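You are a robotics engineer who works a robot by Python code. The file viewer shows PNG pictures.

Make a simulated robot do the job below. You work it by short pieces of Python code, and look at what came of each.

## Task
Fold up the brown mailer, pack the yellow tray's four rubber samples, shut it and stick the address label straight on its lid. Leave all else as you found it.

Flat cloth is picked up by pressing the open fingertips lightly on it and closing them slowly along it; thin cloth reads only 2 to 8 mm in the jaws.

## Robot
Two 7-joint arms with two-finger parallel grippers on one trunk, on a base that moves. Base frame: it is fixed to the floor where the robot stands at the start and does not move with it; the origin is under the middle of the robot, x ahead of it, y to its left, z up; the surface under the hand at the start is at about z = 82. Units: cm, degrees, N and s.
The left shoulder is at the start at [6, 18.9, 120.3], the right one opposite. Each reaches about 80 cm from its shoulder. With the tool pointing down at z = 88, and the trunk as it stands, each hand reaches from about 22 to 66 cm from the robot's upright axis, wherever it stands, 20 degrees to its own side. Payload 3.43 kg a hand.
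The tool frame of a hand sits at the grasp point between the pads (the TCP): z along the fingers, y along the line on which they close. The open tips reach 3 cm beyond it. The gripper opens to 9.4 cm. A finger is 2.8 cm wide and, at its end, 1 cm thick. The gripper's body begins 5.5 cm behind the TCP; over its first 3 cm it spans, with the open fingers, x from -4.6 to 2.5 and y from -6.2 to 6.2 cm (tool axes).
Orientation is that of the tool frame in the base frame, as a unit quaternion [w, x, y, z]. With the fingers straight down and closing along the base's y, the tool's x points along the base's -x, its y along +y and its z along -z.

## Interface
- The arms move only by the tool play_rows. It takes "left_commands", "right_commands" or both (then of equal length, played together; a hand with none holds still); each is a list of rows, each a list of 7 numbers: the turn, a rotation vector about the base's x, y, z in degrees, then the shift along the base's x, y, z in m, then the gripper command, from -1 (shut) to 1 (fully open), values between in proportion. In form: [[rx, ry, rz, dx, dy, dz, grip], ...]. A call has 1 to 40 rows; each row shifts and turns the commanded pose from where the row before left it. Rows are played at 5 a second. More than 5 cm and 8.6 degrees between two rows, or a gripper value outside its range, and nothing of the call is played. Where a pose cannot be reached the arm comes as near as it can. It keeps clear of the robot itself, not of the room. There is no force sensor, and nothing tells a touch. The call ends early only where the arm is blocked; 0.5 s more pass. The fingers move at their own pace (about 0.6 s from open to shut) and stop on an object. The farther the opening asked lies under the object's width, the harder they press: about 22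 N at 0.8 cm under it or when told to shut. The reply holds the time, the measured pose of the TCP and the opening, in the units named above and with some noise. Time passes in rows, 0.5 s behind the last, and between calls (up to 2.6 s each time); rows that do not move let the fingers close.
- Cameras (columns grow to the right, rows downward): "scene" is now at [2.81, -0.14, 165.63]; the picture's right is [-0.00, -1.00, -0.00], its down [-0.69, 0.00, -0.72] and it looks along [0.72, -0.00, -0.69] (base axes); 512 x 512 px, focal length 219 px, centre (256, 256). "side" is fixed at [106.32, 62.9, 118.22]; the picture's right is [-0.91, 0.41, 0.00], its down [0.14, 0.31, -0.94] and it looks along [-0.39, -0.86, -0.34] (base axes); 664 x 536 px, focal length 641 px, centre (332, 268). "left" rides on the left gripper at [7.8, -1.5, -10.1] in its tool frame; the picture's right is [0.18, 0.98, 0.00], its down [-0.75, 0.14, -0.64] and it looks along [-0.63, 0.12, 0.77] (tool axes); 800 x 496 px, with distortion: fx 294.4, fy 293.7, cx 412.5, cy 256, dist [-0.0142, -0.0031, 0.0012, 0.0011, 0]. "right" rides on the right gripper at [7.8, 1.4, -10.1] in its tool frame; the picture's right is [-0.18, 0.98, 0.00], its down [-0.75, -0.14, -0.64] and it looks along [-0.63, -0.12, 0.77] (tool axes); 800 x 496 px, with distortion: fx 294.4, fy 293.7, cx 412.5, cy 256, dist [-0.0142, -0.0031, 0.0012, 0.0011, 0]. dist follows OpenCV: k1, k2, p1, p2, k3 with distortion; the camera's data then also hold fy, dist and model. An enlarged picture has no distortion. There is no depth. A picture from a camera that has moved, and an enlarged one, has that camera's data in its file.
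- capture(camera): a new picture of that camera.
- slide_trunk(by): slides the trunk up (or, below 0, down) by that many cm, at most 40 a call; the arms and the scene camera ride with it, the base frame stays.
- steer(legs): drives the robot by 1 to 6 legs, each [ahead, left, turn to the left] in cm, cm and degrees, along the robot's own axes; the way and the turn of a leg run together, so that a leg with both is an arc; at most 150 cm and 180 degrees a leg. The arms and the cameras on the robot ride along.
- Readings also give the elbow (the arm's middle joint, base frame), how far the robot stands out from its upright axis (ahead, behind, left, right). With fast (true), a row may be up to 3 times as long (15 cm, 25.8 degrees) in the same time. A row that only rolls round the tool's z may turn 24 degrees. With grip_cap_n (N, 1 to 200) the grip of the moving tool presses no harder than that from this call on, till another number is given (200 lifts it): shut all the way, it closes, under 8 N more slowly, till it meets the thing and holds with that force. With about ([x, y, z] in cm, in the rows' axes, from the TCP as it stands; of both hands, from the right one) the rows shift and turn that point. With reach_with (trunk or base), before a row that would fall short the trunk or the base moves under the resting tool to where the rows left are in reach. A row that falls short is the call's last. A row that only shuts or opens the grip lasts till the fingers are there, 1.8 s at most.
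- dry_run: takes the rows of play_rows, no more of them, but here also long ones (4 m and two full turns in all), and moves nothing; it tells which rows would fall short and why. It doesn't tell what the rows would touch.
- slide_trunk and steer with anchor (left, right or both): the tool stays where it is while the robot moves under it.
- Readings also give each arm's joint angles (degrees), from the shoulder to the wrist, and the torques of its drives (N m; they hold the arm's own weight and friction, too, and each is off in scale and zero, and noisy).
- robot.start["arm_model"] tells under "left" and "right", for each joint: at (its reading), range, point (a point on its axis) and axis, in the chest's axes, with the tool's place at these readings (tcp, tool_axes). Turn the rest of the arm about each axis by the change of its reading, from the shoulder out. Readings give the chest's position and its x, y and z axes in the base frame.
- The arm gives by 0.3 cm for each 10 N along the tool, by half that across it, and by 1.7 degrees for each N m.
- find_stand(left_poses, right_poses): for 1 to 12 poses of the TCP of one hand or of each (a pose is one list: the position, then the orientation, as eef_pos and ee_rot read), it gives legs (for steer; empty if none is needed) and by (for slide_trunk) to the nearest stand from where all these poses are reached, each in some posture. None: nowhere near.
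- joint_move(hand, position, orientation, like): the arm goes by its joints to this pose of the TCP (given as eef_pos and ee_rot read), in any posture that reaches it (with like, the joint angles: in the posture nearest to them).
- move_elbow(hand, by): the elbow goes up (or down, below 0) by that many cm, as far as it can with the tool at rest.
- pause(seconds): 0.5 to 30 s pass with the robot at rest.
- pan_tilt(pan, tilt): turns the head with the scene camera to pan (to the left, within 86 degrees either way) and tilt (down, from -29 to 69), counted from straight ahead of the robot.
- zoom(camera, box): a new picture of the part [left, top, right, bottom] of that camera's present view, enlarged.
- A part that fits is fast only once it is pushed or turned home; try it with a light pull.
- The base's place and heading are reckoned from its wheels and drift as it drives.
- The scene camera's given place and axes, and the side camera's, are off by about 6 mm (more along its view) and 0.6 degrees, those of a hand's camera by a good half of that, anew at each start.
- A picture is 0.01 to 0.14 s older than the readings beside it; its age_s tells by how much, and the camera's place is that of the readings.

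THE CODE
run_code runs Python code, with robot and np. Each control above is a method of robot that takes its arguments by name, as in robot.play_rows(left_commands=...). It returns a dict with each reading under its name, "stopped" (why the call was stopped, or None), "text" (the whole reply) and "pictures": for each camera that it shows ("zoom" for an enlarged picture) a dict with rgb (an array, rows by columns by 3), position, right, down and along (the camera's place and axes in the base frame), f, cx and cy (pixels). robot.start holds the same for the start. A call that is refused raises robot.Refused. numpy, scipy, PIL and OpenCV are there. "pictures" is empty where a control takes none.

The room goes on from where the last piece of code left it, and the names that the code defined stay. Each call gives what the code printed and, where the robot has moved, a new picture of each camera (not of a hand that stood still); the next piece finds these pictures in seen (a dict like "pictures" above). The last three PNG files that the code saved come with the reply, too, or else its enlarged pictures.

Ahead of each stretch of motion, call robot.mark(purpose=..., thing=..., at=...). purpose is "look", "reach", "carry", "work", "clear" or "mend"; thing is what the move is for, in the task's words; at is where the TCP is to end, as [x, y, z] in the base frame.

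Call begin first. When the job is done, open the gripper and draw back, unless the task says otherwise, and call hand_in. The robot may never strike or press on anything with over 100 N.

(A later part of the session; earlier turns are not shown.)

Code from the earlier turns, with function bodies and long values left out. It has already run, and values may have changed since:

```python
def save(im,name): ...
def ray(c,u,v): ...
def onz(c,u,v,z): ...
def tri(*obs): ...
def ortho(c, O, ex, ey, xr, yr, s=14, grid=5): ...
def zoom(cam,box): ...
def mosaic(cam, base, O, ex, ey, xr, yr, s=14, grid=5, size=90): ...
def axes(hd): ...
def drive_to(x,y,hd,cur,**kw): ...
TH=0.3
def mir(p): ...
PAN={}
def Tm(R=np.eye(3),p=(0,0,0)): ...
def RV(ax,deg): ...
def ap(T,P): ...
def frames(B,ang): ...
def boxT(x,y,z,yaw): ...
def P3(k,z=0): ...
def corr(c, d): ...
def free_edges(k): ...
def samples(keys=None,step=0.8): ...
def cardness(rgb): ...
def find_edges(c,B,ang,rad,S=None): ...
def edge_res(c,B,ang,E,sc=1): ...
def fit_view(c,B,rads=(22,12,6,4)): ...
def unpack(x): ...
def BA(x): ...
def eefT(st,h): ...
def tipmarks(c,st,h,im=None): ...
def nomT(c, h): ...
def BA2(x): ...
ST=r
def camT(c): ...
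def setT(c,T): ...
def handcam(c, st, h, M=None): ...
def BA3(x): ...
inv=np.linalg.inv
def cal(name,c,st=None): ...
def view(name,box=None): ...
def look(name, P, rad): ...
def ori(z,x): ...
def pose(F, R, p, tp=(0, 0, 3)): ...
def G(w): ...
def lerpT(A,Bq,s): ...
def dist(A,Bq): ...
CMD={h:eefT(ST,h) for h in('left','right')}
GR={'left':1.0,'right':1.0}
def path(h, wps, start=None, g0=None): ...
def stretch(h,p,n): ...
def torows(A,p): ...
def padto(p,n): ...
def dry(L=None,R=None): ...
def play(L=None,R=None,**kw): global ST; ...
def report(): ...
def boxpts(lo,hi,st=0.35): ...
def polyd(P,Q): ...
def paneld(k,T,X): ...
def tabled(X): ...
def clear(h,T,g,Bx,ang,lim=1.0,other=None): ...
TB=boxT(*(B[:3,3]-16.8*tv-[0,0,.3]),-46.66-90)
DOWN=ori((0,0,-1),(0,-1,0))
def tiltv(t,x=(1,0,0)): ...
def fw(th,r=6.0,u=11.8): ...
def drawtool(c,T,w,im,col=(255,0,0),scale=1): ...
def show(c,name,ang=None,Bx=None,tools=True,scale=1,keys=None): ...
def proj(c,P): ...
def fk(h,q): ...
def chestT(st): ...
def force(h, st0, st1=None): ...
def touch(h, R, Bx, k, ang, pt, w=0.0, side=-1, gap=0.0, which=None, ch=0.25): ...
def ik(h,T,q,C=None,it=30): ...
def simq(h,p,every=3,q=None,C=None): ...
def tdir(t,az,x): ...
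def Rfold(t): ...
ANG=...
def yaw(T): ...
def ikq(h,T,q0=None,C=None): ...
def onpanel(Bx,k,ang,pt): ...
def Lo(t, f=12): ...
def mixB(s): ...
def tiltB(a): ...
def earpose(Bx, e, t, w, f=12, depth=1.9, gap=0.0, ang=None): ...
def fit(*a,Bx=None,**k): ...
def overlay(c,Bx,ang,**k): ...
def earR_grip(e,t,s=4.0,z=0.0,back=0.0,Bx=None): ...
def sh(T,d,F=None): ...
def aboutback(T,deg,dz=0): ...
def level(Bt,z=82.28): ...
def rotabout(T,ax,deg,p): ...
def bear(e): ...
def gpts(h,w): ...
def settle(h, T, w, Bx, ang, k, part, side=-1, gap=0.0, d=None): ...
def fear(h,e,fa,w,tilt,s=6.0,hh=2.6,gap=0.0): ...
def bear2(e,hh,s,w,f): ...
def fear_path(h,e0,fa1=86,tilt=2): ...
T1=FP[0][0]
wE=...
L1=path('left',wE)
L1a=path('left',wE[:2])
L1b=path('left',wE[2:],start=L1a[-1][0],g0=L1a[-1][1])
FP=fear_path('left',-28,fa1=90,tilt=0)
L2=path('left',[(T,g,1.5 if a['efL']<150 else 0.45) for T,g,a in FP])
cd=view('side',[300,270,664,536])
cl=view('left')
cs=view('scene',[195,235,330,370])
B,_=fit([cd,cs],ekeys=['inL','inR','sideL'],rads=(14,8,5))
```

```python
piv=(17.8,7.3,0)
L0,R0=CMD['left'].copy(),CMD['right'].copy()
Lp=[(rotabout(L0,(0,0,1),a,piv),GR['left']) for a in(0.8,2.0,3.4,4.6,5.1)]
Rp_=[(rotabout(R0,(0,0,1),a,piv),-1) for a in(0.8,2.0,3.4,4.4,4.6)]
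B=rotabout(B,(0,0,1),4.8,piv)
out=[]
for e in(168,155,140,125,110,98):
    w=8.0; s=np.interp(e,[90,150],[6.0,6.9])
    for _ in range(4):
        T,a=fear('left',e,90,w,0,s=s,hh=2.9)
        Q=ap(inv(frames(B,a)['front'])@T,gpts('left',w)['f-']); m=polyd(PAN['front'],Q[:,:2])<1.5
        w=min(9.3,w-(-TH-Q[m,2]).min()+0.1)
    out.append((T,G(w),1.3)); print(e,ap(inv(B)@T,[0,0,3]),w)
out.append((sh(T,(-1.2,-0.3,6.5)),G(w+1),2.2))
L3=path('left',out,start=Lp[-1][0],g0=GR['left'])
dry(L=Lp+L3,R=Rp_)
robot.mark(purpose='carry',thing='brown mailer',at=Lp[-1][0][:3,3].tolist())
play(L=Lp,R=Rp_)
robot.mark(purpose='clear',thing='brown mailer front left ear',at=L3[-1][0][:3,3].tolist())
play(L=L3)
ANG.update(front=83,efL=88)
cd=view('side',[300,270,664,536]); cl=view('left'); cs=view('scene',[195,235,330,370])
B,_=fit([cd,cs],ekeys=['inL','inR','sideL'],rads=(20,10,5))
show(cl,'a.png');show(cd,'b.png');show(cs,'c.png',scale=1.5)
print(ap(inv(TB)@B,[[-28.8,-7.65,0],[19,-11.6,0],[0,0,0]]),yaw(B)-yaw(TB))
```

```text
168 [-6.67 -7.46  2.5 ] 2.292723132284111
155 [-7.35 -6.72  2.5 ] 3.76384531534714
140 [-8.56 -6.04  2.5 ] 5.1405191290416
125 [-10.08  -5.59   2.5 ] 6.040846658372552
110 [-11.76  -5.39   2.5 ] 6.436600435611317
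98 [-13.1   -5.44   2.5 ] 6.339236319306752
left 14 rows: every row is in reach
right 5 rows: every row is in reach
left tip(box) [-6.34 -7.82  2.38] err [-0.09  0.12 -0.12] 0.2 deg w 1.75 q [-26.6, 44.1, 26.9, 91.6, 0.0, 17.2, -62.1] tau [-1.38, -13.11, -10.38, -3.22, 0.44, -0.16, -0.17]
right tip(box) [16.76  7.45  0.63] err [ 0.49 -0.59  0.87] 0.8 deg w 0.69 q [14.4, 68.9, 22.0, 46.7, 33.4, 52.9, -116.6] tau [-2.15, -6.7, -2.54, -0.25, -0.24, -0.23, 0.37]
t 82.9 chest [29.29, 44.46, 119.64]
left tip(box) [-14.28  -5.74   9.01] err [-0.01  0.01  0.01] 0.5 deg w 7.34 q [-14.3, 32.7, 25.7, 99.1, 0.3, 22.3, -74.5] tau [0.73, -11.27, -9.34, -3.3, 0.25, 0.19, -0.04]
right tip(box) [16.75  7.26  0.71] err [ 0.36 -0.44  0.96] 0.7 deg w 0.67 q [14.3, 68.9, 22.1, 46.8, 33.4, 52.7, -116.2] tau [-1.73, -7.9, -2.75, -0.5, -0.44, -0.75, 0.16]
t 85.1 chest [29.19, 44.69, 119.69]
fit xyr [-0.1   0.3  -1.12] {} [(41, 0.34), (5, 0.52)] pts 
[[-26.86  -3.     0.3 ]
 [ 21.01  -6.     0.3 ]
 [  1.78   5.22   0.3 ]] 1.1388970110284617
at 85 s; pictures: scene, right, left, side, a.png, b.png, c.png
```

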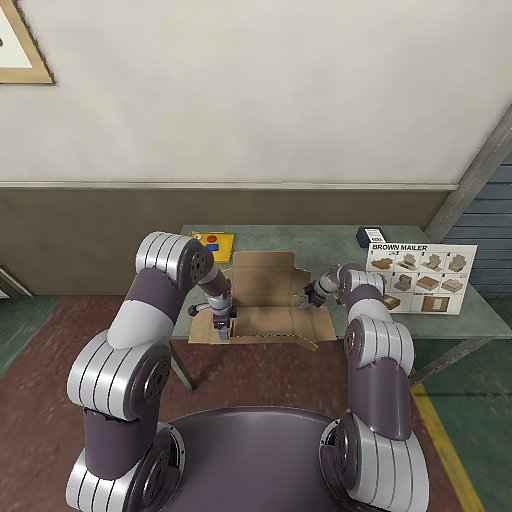

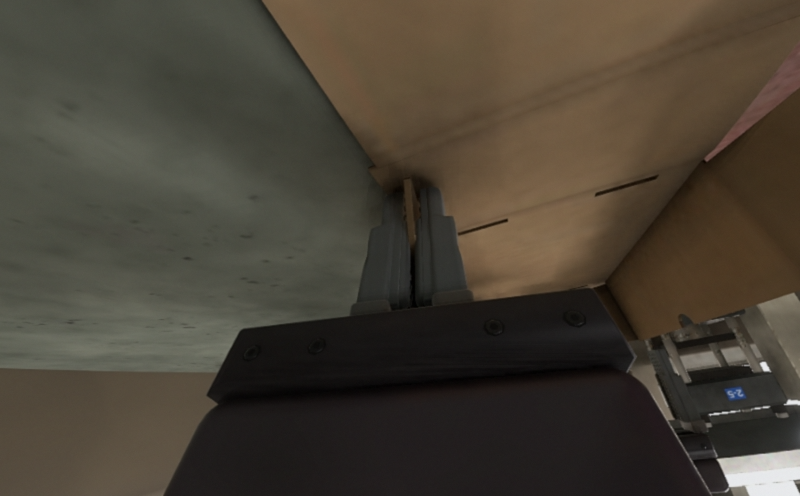

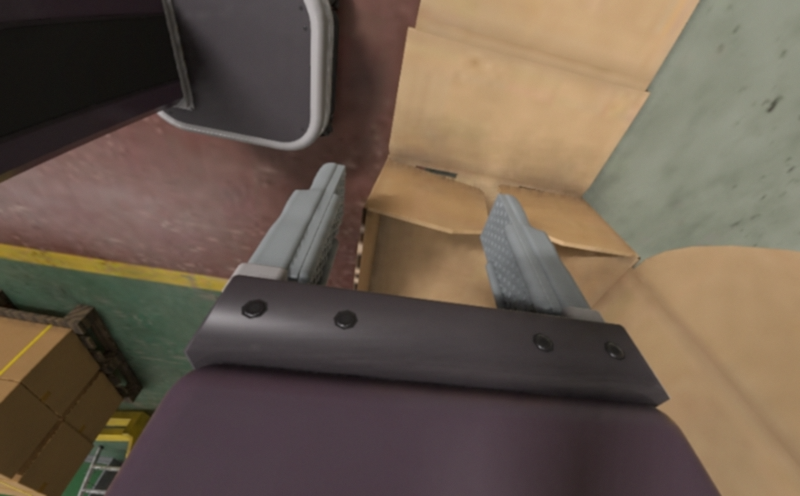

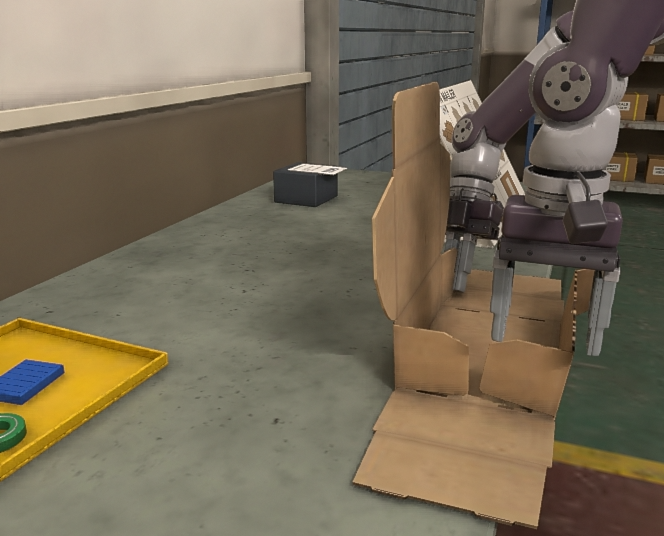

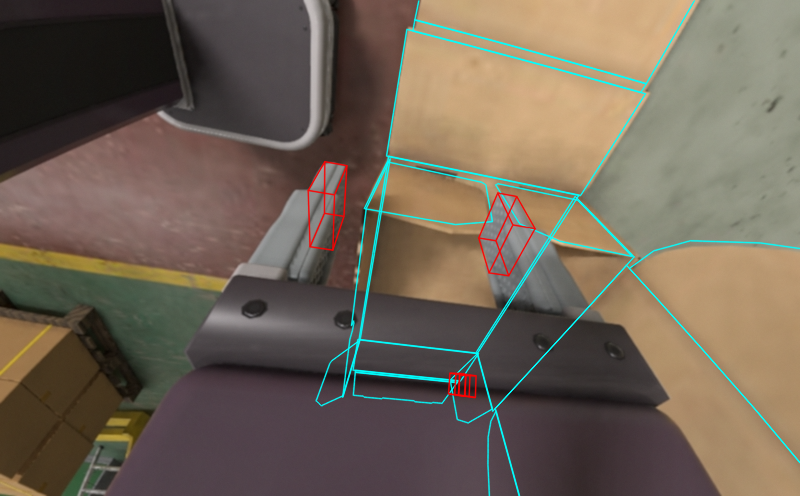

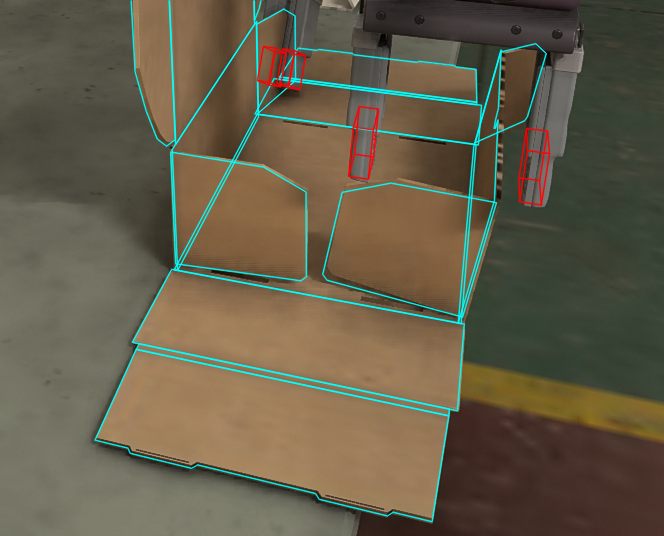

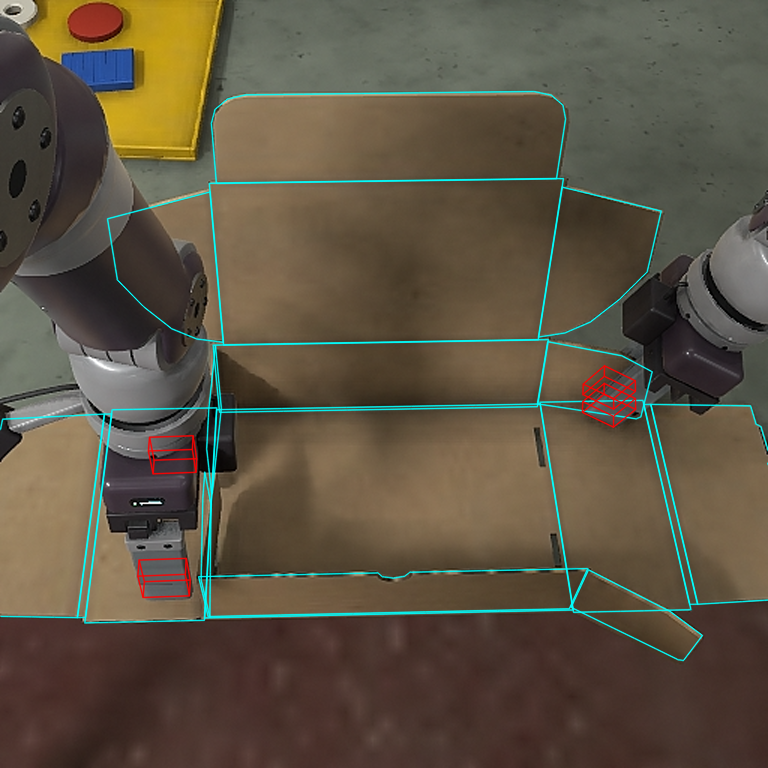

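```python
c2=view('left',[345,130,655,322]); c1=view('side',[380,300,590,470])
save(c2['rgb'],'a.png'); save(c1['rgb'],'b.png')
show(c2,'c.png',{**ANG,'efL':94,'ebL':90},tools=False)
```

```text
at 85 s; pictures: a.png, b.png, c.png
```

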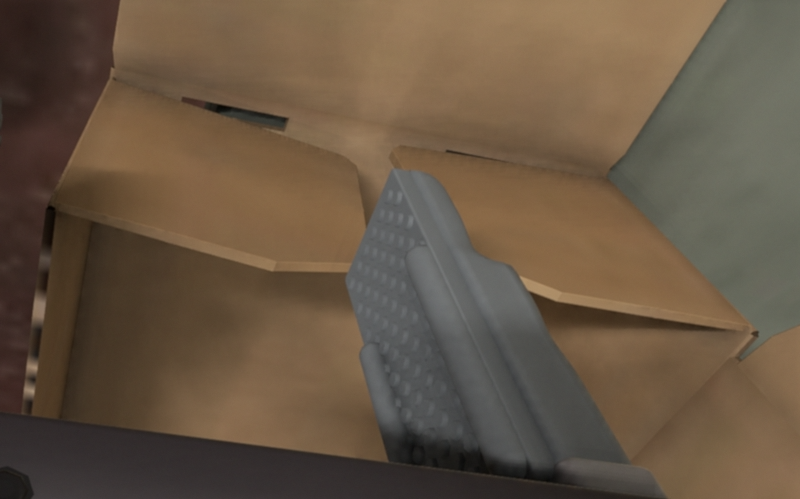

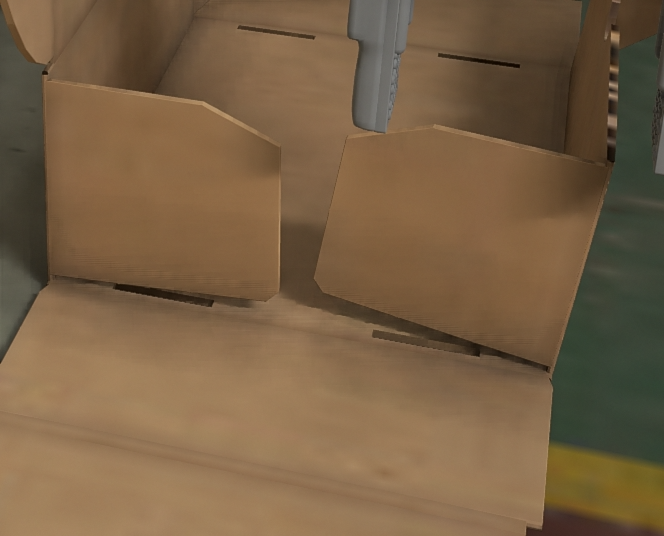

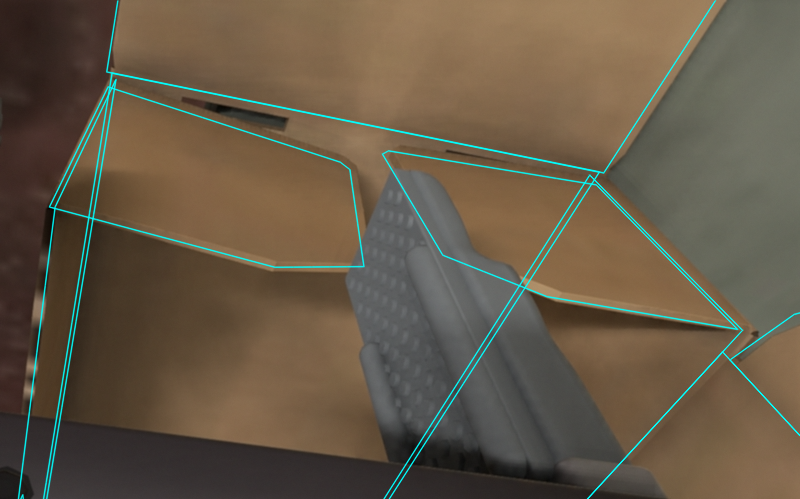

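```python
ANG.update(efL=95,ebL=90.5,front=83)
RL=tiltv(0,(-1,0,0))
wN=[(pose(B,RL,(-9.9,-6.6,8.6)),G(9.3),2.2),(pose(B,RL,(-9.7,-6.6,5.0)),G(9.3),1.6),(pose(B,RL,(-11.1,-6.6,5.0)),G(9.3),0.6),(pose(B,RL,(-10.8,-6.6,8.8)),G(9.3),2.0)]
for T,g,_ in wN: print(clear('left',T,g,B,ANG,lim=1.2))
def So(h,t,f=0):
    sg=-1 if h=='left' else 1
    return RV((1,0,0),f)@ori((-sg*np.sin(np.radians(t)),0,-np.cos(np.radians(t))),(0,-1,0))
def hookpose(h,al,t,v,gap=0.0,depth=1.9,w=0.0,f=0,ang=None):
    # back of the inner finger on the free edge of the inner wall
    n='L' if h=='left' else 'R'; sg=-1 if h=='left' else 1
    a={**ANG,'side'+n:al,**(ang or {})}; P=ap(frames(B,a)['in'+n],[sg*28.85,v,-TH]); R=B[:3,:3]@So(h,t,f)
    return Tm(R,P-R@np.array([0,sg*(w/2+1.0+gap),3-depth]))
Th=hookpose('left',0,35,-6.9,gap=0.5)
wH=[(pose(B,ori((0.12,0,-1),(-1,-0.6,0)),(-19,-7,10.5)),G(4),3),(sh(Th,(-2.6,0,6)),-1,2.8),(sh(Th,(-1.2,0,1.5)),-1,2.0),(Th,-1,1.2)]
LN=path('left',wN); LH=path('left',wH,start=LN[-1][0],g0=LN[-1][1])
for a in LH: print(clear('left',*a,B,ANG,lim=1.2),end='')
q=simq('left',LN+LH); dry(L=LN+LH)
```

```text
[]
['f+/efL 0.35']
['f+/efL -0.10']
[]
[][][][][][][][][][][][][][]['f+/table 0.89', 'f-/table 0.88', 'f-/inL 0.44']['f+/table 0.83', 'f-/table 0.86', 'f-/inL 0.37']['f+/table 0.79', 'f+/inL 1.11', 'f-/table 0.79', 'f-/inL 0.31']0 [-17.  34.  25.  97.   0.  23. -71.] 
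3 [-21.  40.  26.  94.   0.  21. -69.] 
6 [-19.  40.  27.  94.  -0.  20. -71.] 
9 [-15.  33.  25.  99.   4.  23. -70.] 
12 [ -4.  29.  27. 103.  17.  23. -72.] 
15 [  9.  35.  28.  97.  31.  30. -77.] 
18 [ 21.  44.  27.  90.  38.  39. -74.] 
21 [ 31.  54.  24.  81.  42.  48. -67.] 
24 [ 29.  61.  26.  77.  46.  45. -70.] 
25 [ 28.  62.  26.  76.  47.  44. -70.] 
left 26 rows: every row is in reach
at 85 s; pictures: scene, side
```

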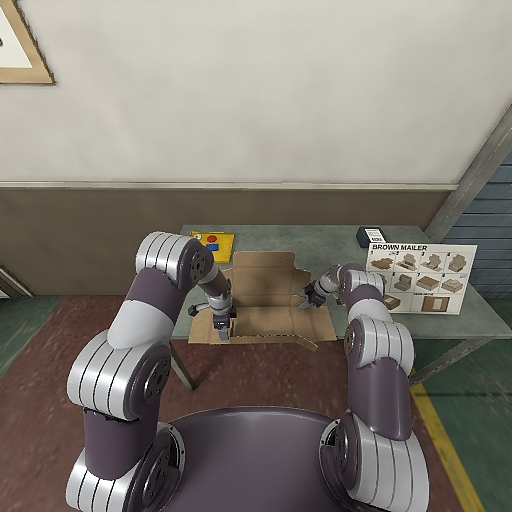

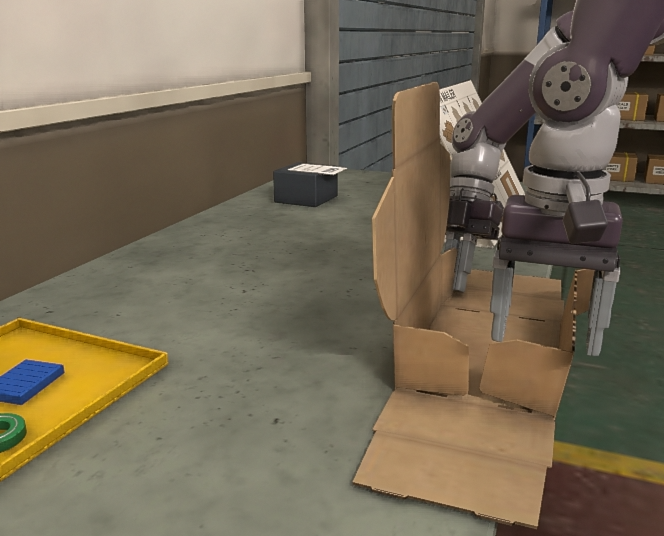

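```python
robot.mark(purpose='work',thing='brown mailer front left ear',at=wN[2][0][:3,3].tolist())
play(L=LN)
robot.mark(purpose='reach',thing='brown mailer left side wall',at=Th[:3,3].tolist())
play(L=LH)
ANG.update(efL=88)
cd=view('side',[300,270,664,536]); cl=view('left'); cs=view('scene',[195,235,330,370])
B,_=fit([cd,cs],ekeys=['inL','inR','sideL'],rads=(10,5))
show(cl,'a.png');show(cd,'b.png');show(view('scene',[195,275,275,355]),'c.png',scale=1.5,tools=False)
```

```text
left tip(box) [-10.74  -6.73   8.69] err [-0.13  0.05 -0.11] 0.1 deg w 9.24 q [-19.3, 34.0, 25.5, 97.1, 0.1, 23.3, -70.2] tau [0.09, -11.45, -9.3, -2.64, 0.45, 0.15, 0.0]
right tip(box) [16.72  7.29  0.71] err [ 0.36 -0.44  0.96] 0.7 deg w 0.67 q [14.3, 68.8, 22.1, 46.8, 33.4, 52.7, -116.2] tau [-1.62, -7.61, -2.69, -0.53, -0.43, -0.78, 0.12]
t 87.4 chest [29.19, 44.68, 119.69]
left tip(box) [-29.05  -7.04  -2.84] err [-0.05  0.15 -0.13] 0.4 deg w 0.01 q [28.3, 61.5, 28.3, 75.1, 47.2, 43.9, -71.1] tau [0.65, -14.56, -8.6, -1.91, 0.62, 0.72, -0.06]
right tip(box) [16.7   7.29  0.71] err [ 0.37 -0.43  0.96] 0.8 deg w 0.67 q [14.3, 68.8, 22.2, 46.9, 33.4, 52.6, -116.3] tau [-2.26, -7.2, -3.16, -0.94, -0.24, -0.38, 0.11]
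t 91.1 chest [29.19, 44.63, 119.7]
fit xyr [0.05 0.07 0.06] {} [(23, 0.15), (22, 0.8)] pts
at 91 s; pictures: scene, left, side, a.png, b.png, c.png
```

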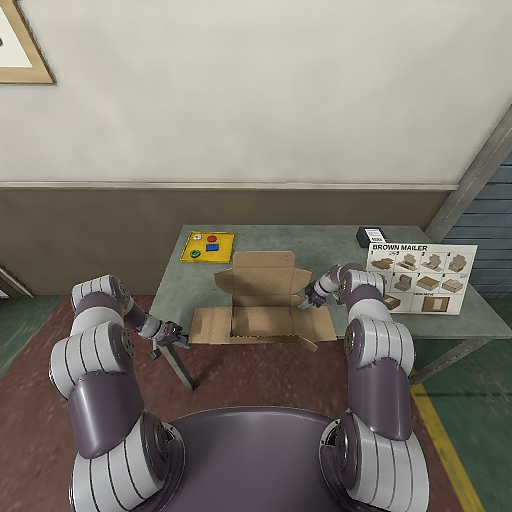

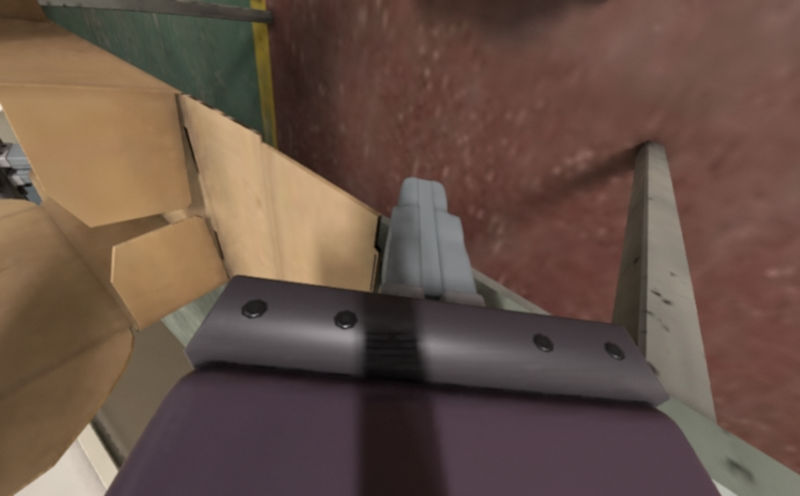

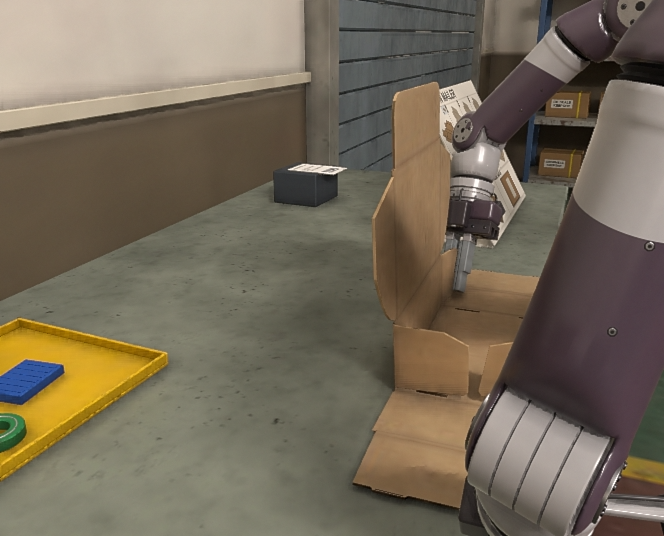

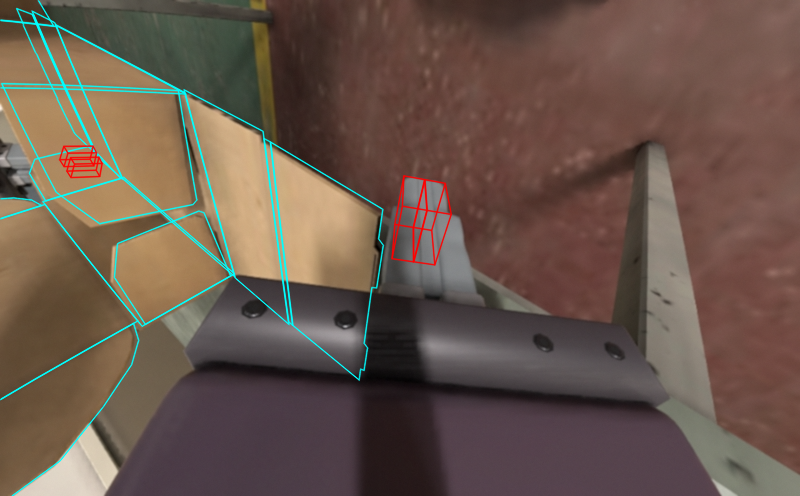

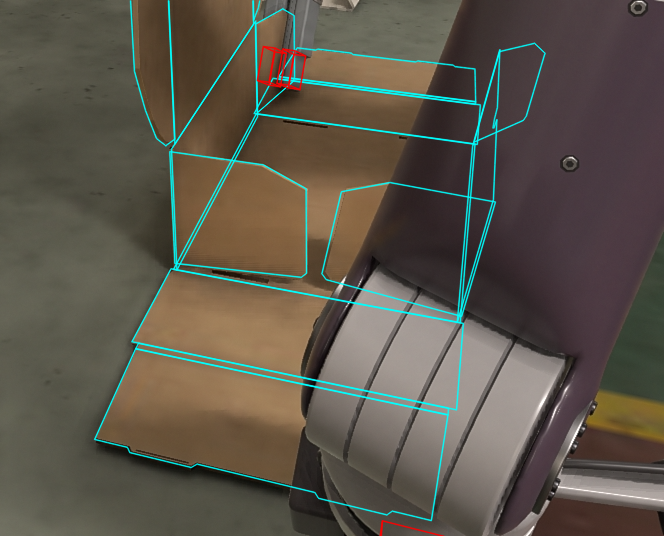

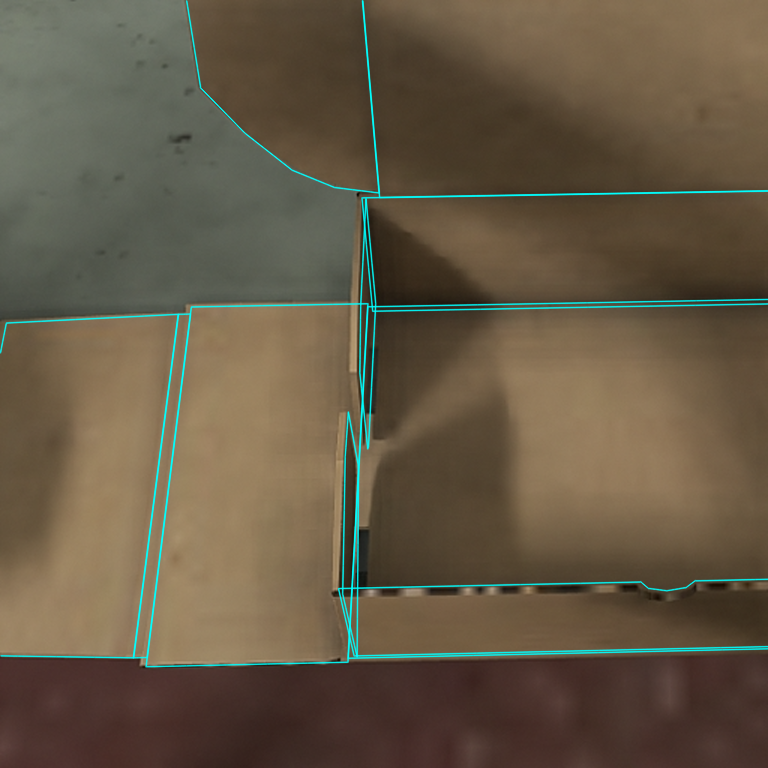

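```python
def rollpose(h,al,phi,v,s,t,f,w=None,ogap=0.0):
    n='L' if h=='left' else 'R'; sg=-1 if h=='left' else 1
    a={**ANG,'side'+n:al,'sp'+n:phi/2,'in'+n:phi/2}; R=So(h,t,f)
    fi,fo=('f-','f+') if h=='left' else ('f+','f-'); ww=6.0 if w is None else w
    for _ in range(1 if w is not None else 5):
        T=touch(h,R,B,'in'+n,a,(sg*(21.07+s),v),w=ww,which=sg)
        T=settle(h,T,ww,B,a,'in'+n,fi)
        if w is None:
            Q=ap(inv(frames(B,a)['side'+n])@T,gpts(h,ww)[fo]); m=np.abs(Q[:,0])<20.6
            if not m.any(): m=np.abs(Q[:,0])<np.abs(Q[:,0]).min()+0.3
            ww=ww-((-TH-Q[m,2]).min()-ogap)
    return T,G(ww),a
def roll_path(h,v0=-6.9):
    n='L' if h=='left' else 'R'; P=[]
    for al in(0,5,12,20,30,40,50):
        a={**ANG,'side'+n:al,'sp'+n:min(al/8,3),'in'+n:min(al/8,3)}
        P.append((hookpose(h,al,35,v0,gap=-0.1,f=np.interp(al,[12,50],[0,6]),ang=a),-1,a))
    for al,phi,v,w in((60,6,v0+0.6,0),(70,6,v0+2,0.6),(80,6,v0+3.6,1.8),(90,8,v0+5.2,3.2),(90,22,v0+6.4,4.8)):
        P.append(rollpose(h,al,phi,v,5.8,35,8,w=w))
    for phi in(38,52,64,76,90,104,118,132,146,158,168):
        P.append(rollpose(h,90,phi,0,np.interp(phi,[90,160],[5.8,6.6]),np.interp(phi,[52,90,120,150,168],[35,27,17,6,0]),np.interp(phi,[52,130],[8,0]),ogap=np.interp(phi,[38,52,64,76],[1.8,1.1,0.5,0])))
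    return P
RP=roll_path('left')
for T,g,a in RP: print(a['sideL'],a['spL']*2,ap(inv(B)@T,[0,0,3]),round((g+1)*4.7,2),clear('left',T,g,B,a,lim=0.7))
Lp=path('left',[(T,g,1.3) for T,g,a in RP]); simq('left',Lp); dry(L=Lp)
```

```text
0 0.0 [-28.5   -6.9   -2.37] 0.0 ['f+/inL 0.52', 'f-/inL -0.08']
5 1.25 [-28.43  -6.9   -0.77] 0.0 ['f+/inL 0.53', 'f-/inL -0.08']
12 3.0 [-28.08  -6.9    1.44] 0.0 ['f+/inL 0.55', 'f-/inL -0.09']
20 5.0 [-27.31  -6.85   3.88] 0.0 ['f+/inL 0.57', 'f-/inL -0.10']
30 6 [-25.94  -6.8    6.54] 0.0 ['f+/inL 0.59', 'f-/inL -0.14']
40 6 [-24.21  -6.74   8.81] 0.0 ['f+/inL 0.62', 'f-/inL -0.14']
50 6 [-22.11  -6.68  10.74] 0.0 ['f+/inL 0.64', 'f-/inL -0.15']
60 6.0 [-20.04  -6.68  11.69] 0.0 ['f-/inL 0.00']
70 6.0 [-18.02  -5.08  12.58] 0.6 ['f-/inL -0.00']
80 6.0 [-16.08  -3.23  12.9 ] 1.8 ['f-/inL 0.00']
90 8.0 [-13.95  -1.32  12.74] 3.2 ['f-/inL -0.00']
90 22.0 [-13.15   0.21  12.1 ] 4.8 ['f-/inL -0.00']
90 38.0 [-11.8    0.95  11.3 ] 5.48 ['f-/inL 0.00']
90 52.0 [-10.57   1.07  10.35] 6.18 ['f+/sideL 0.69', 'f+/spL 0.62', 'f-/inL -0.01']
90 64.0 [-10.23   1.03   9.22] 6.92 ['f+/sideL 0.50', 'f+/spL 0.67', 'f-/inL 0.00']
90 76.0 [-9.65  0.9   8.25] 6.91 ['f+/ebL 0.28', 'f+/sideL -0.00', 'f+/spL 0.68', 'f-/inL 0.00']
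90 90.0 [-9.45  0.71  6.89] 7.17 ['f+/efL 0.37', 'f+/ebL 0.28', 'f+/sideL -0.00', 'f-/inL 0.00']
90 104.0 [-9.39  0.46  5.61] 7.06 ['f+/efL -0.05', 'f+/ebL 0.28', 'f+/sideL -0.00', 'f-/inL 0.00']
90 118.0 [-9.52  0.19  4.37] 6.56 ['f+/efL -0.04', 'f+/ebL 0.28', 'f+/sideL -0.00', 'f-/inL 0.00']
90 132.0 [-9.87  0.    3.25] 5.7 ['f+/efL -0.05', 'f+/ebL 0.28', 'f+/sideL 0.00', 'f-/inL -0.00']
90 146.0 [-10.39   0.     2.3 ] 4.56 ['f+/efL -0.05', 'f+/ebL 0.28', 'f+/sideL 0.00', 'f+/spL 0.69', 'f-/inL -0.00']
90 158.0 [-11.    -0.     1.62] 3.45 ['f+/efL -0.04', 'f+/ebL 0.28', 'f+/sideL 0.00', 'f+/spL 0.39', 'f-/inL -0.00']
90 168.0 [-11.62   0.     1.27] 2.46 ['f+/efL -0.05', 'f+/ebL 0.28', 'f+/sideL -0.00', 'f+/spL 0.15', 'f+/inL 0.55', 'f-/inL -0.00']
0 [ 27.  59.  28.  77.  48.  44. -70.] 
3 [ 27.  52.  29.  82.  48.  44. -69.] 
6 [ 25.  45.  30.  88.  50.  44. -70.] 
9 [ 23.  38.  31.  93.  54.  43. -72.] 
12 [ 19.  31.  33.  98.  60.  42. -74.] 
15 [ 14.  29.  33.  99.  64.  41. -73.] 
18 [  9.  31.  30.  95.  64.  40. -67.] 
21 [  5.  36.  28.  90.  63.  40. -62.] 
24 [  1.  41.  27.  86.  66.  38. -60.] 
27 [ -5.  47.  23.  85.  56.  31. -45.] 
30 [-11.  54.  15.  86.  31.  26. -16.] 
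33 [-15.  60.  10.  84.  -0.  26.  16.] 
left 34 rows: every row is in reach
at 91 s; pictures: scene, side
```

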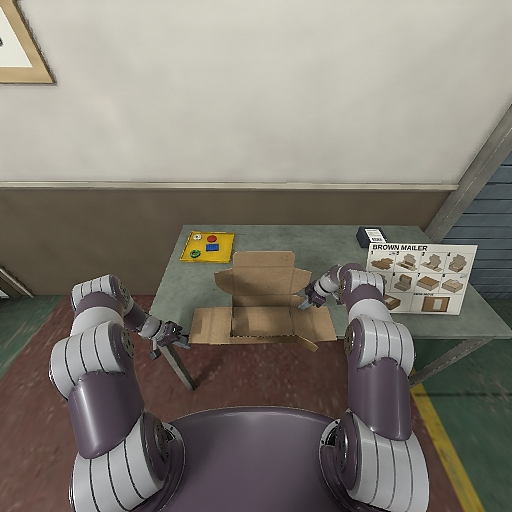

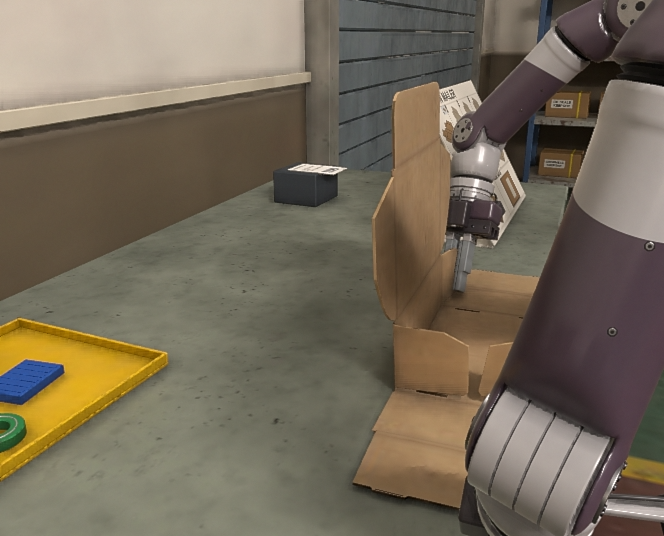

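```python
Lp=path('left',[(T,g,1.0 if i<3 else 1.4) for i,(T,g,a) in enumerate(RP[:13])])
robot.mark(purpose='work',thing='brown mailer left side wall',at=Lp[-1][0][:3,3].tolist())
play(L=Lp)
ANG.update(RP[12][2]); ANG['efL']=90
cd=view('side',[300,200,664,494]); cl=view('left'); cs=view('scene',[195,235,330,370]); cr=view('right')
show(cl,'a.png');show(cd,'b.png');show(cs,'c.png',scale=1.5)
```

```text
left tip(box) [-11.81   0.73  11.12] err [-0.13  0.17 -0.18] 0.6 deg w 5.48 q [2.7, 38.2, 28.6, 86.6, 64.0, 40.0, -60.4] tau [0.44, -13.39, -9.99, -3.29, 1.1, 0.45, 0.02]
right tip(box) [16.62  7.2   0.71] err [ 0.4  -0.4   0.96] 0.8 deg w 0.67 q [14.3, 68.8, 22.2, 46.9, 33.4, 52.5, -116.0] tau [-1.79, -6.92, -3.34, -0.97, -0.54, -0.36, -0.09]
t 96.1 chest [29.15, 44.64, 119.7]
at 96 s; pictures: scene, left, side, a.png, b.png, c.png
```

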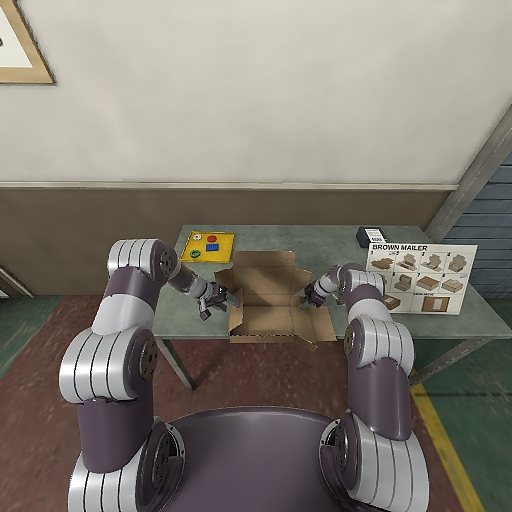

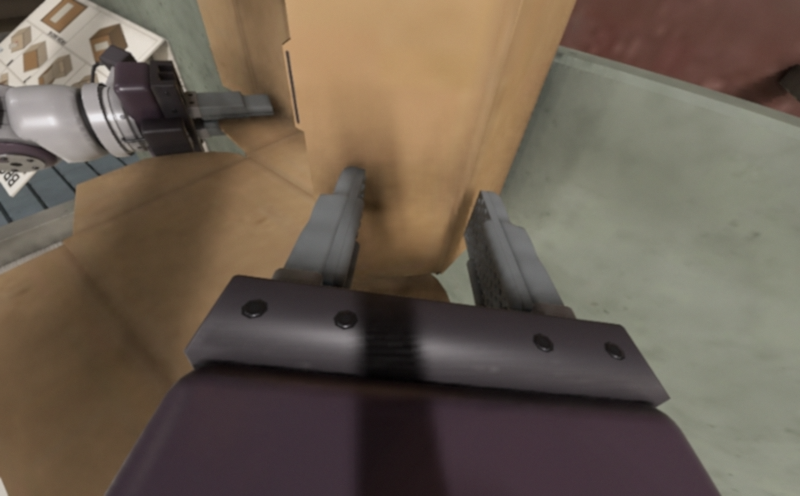

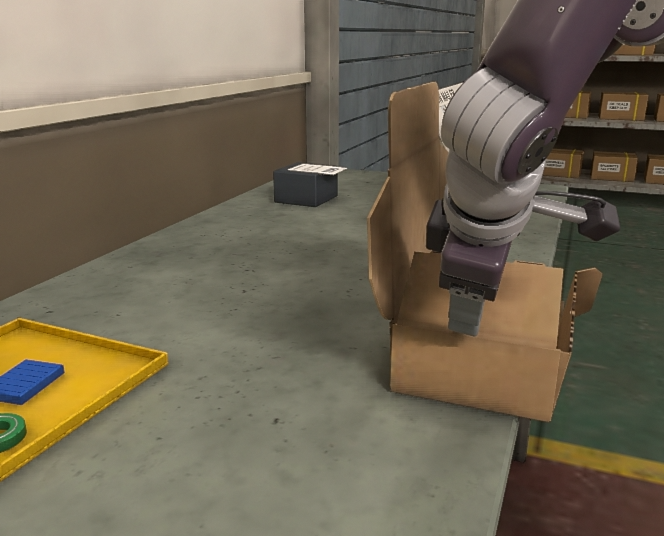

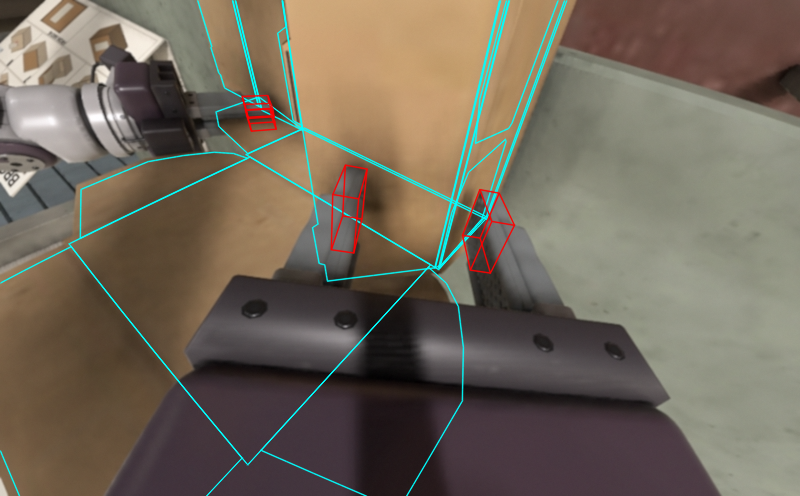

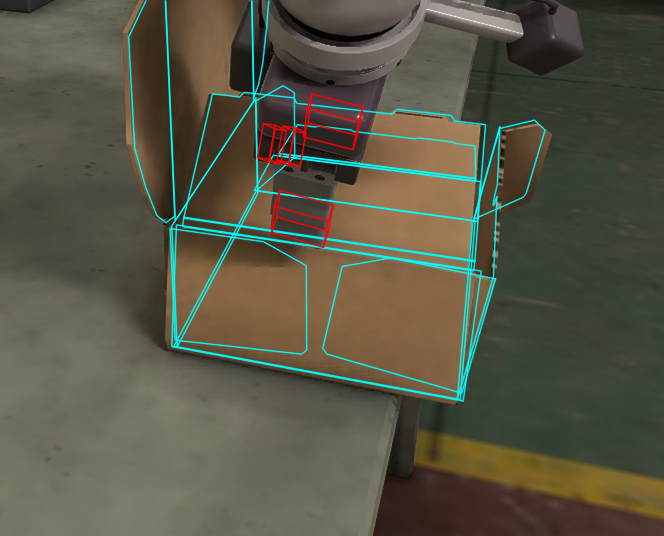

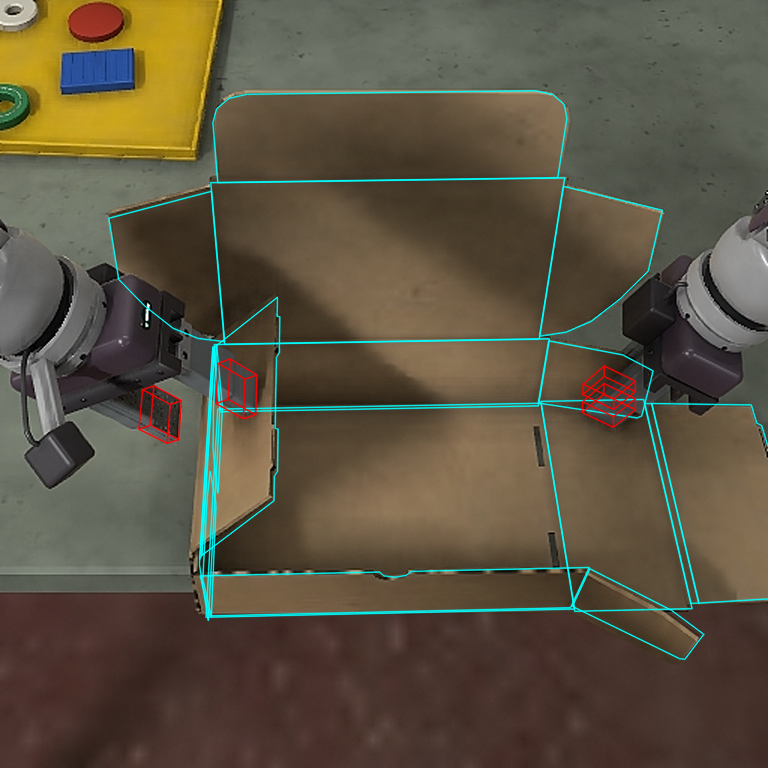

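```python
B=rotabout(B,(0,0,1),-0.4,(17.8,7.3,0))
def roll2(h,phis):
    return [rollpose(h,90,phi,0,np.interp(phi,[90,160],[5.8,6.6]),np.interp(phi,[52,90,120,150,168],[35,27,17,6,0]),np.interp(phi,[52,130],[8,0]),ogap=np.interp(phi,[38,52,64,76,90],[2.2,1.9,1.3,0.5,0.05])) for phi in phis]
P2=roll2('left',(52,64,76,90,104,118))
Lp=path('left',[(T,g,0.9) for T,g,a in P2])
robot.mark(purpose='work',thing='brown mailer left inner wall',at=Lp[-1][0][:3,3].tolist())
f0=ST
play(L=Lp)
ANG.update(P2[-1][2])
cd=view('side',[300,200,664,494]); cl=view('left'); cs=view('scene',[195,270,280,355]); cr=view('right')
show(cl,'a.png');show(cd,'b.png');save(np.hstack([cs['rgb'],show(cs,None)]),'c.png')
```

```text
left tip(box) [-9.66  0.17  4.3 ] err [ 0.05  0.09 -0.06] 0.3 deg w 6.71 q [-8.7, 50.4, 19.7, 84.2, 39.8, 27.2, -27.1] tau [-1.23, -10.97, -7.96, -2.69, 0.79, 0.86, -0.09]
right tip(box) [16.69  7.36  0.67] err [ 0.48 -0.58  0.92] 0.5 deg w 0.67 q [14.2, 69.2, 21.8, 46.5, 33.0, 53.0, -116.0] tau [-1.04, -7.65, -2.89, -0.23, -0.56, -0.43, 0.14]
t 98.4 chest [29.18, 44.67, 119.7]
at 98 s; pictures: scene, left, side, a.png, b.png, c.png
```

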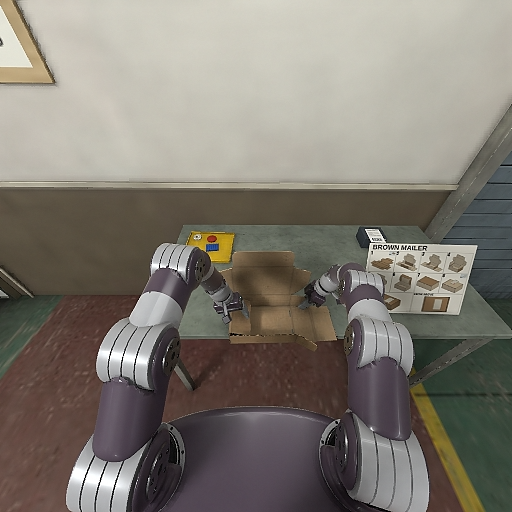

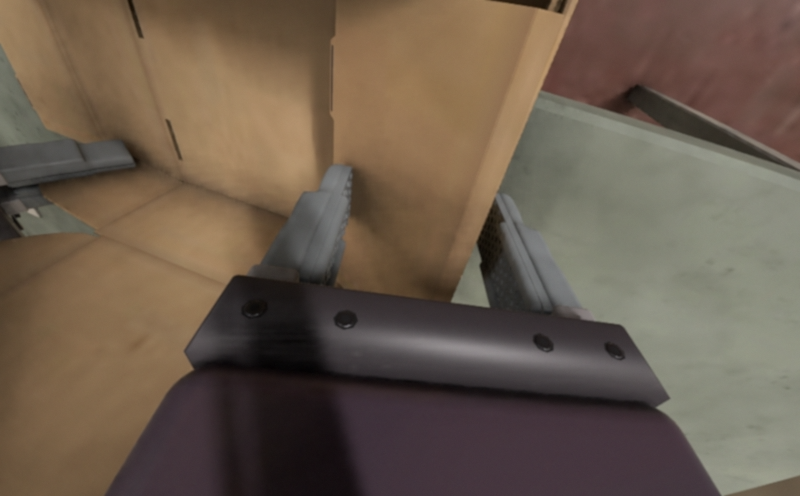

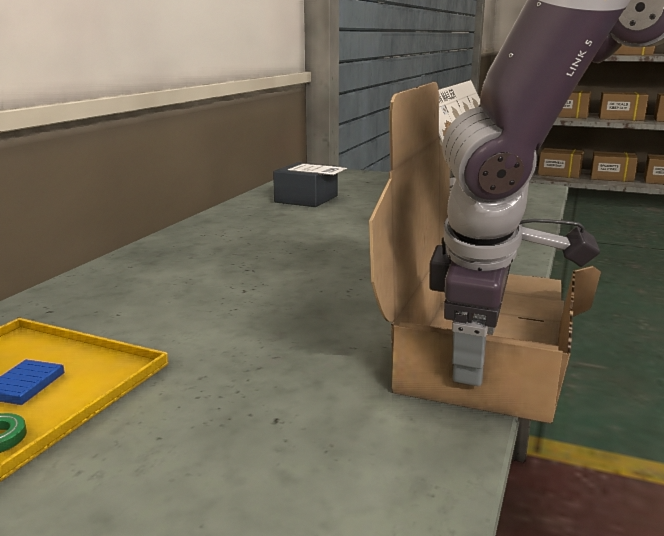

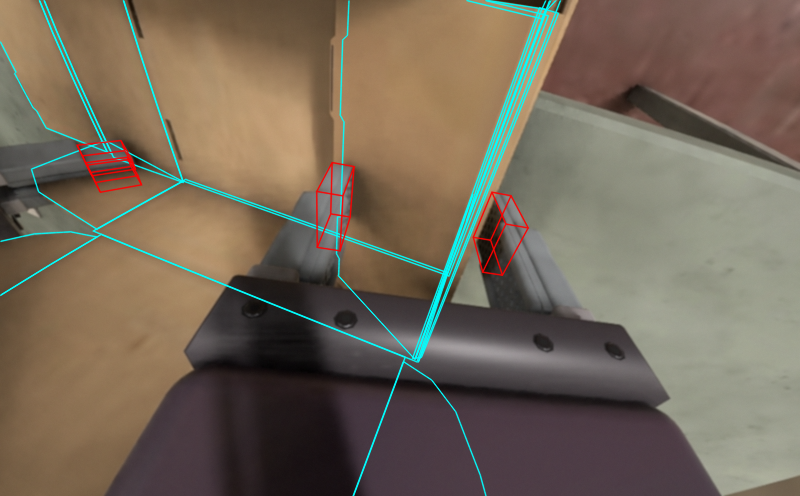

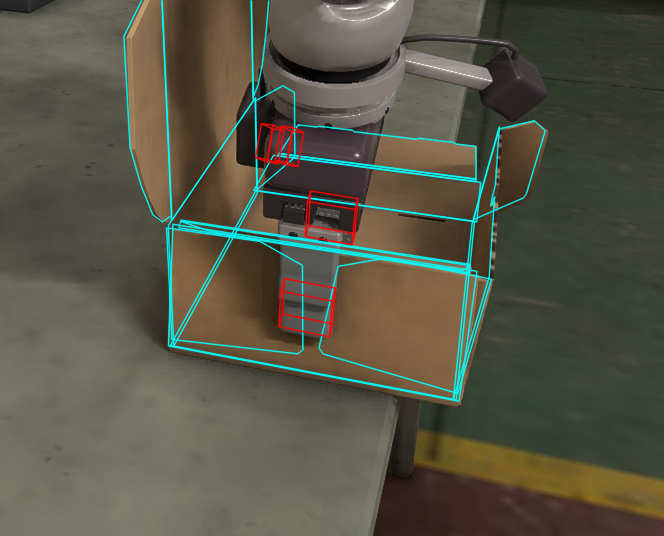

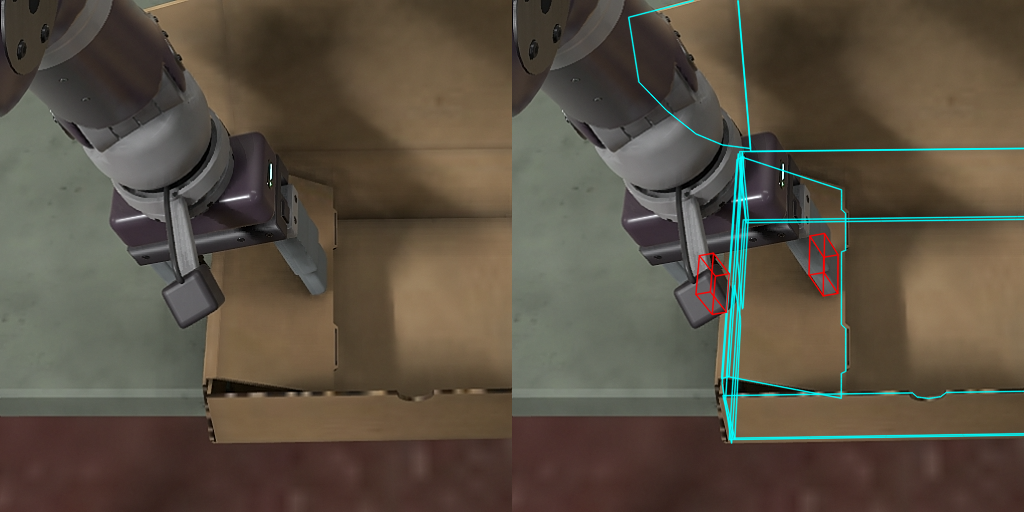

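```python
P3_=roll2('left',(132,146,158,168))
Lp=path('left',[(sh(T,(-0.08,0,0)),g,0.8) for T,g,a in P3_]+[(pose(B,DOWN,(-12.1,0,1.3)),G(1.5),0.25),(pose(B,DOWN,(-12.28,0,1.3)),-1,0.1)])
Lp+=[Lp[-1]]*2
robot.mark(purpose='work',thing='brown mailer left inner wall',at=Lp[-1][0][:3,3].tolist())
play(L=Lp); print(ST['text'])
ANG.update(spL=90,inL=90)
cd=view('side',[360,290,600,484]); cl=view('left',[230,0,630,248]); cs=view('scene',[205,280,275,350])
save(cl['rgb'],'a.png');save(cd['rgb'],'b.png');save(np.hstack([cs['rgb'],show(cs,None)]),'c.png')
```

```text
left tip(box) [-11.69   0.13   1.74] err [-0.27 -0.44  0.44] 1.9 deg w 2.62 q [-13.9, 57.3, 13.4, 83.3, 4.6, 25.6, 9.9] tau [4.47, -8.59, -5.36, -0.51, -0.86, 0.24, -0.03]
right tip(box) [16.79  7.17  0.52] err [ 0.27 -0.5   0.77] 0.5 deg w 0.67 q [14.1, 69.1, 21.8, 46.6, 32.9, 52.8, -115.8] tau [-0.52, -6.72, -2.67, -0.62, -0.66, -0.39, 0.08]
t 101.1 chest [29.11, 44.49, 119.75]
clock: 101.1
left_eef_pos: [68.6, 14.24, 87.02]
left_ee_rot: [-0.006, 0.391, 0.92, -0.015]
left_gripper_width: 2.62
left_joint angles: [-13.9, 57.3, 13.4, 83.3, 4.6, 25.6, 9.9]
left_joint torques: [4.47, -8.59, -5.36, -0.51, -0.86, 0.24, -0.03]
left_elbow: [61.8, 27.81, 130.33]
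right_eef_pos: [51.99, -11.58, 85.49]
right_ee_rot: [0.207, -0.276, 0.934, 0.093]
right_gripper_width: 0.67
right_joint angles: [14.1, 69.1, 21.8, 46.6, 32.9, 52.8, -115.8]
right_joint torques: [-0.52, -6.72, -2.67, -0.62, -0.66, -0.39, 0.08]
right_elbow: [35.07, 0.68, 121.71]
left joints allow a turn about the tool's z of: [180.0, -160.0]
trunk travel left (down, up): [-76.9, 22.1]
robot x, y, heading: [29.32, 44.59, -46.0]
stands out: [61.4, 24.5, 26.7, 37.7]
chest position: [29.11, 44.49, 119.75]
chest axes: [[0.6927, -0.7213, 0.0004], [0.7213, 0.6927, 0.0015], [-0.0013, -0.0007, 1.0]]
head pan, tilt: [-0.2, 43.7]
at 101 s; pictures: scene, left, side, a.png, b.png, c.png
```

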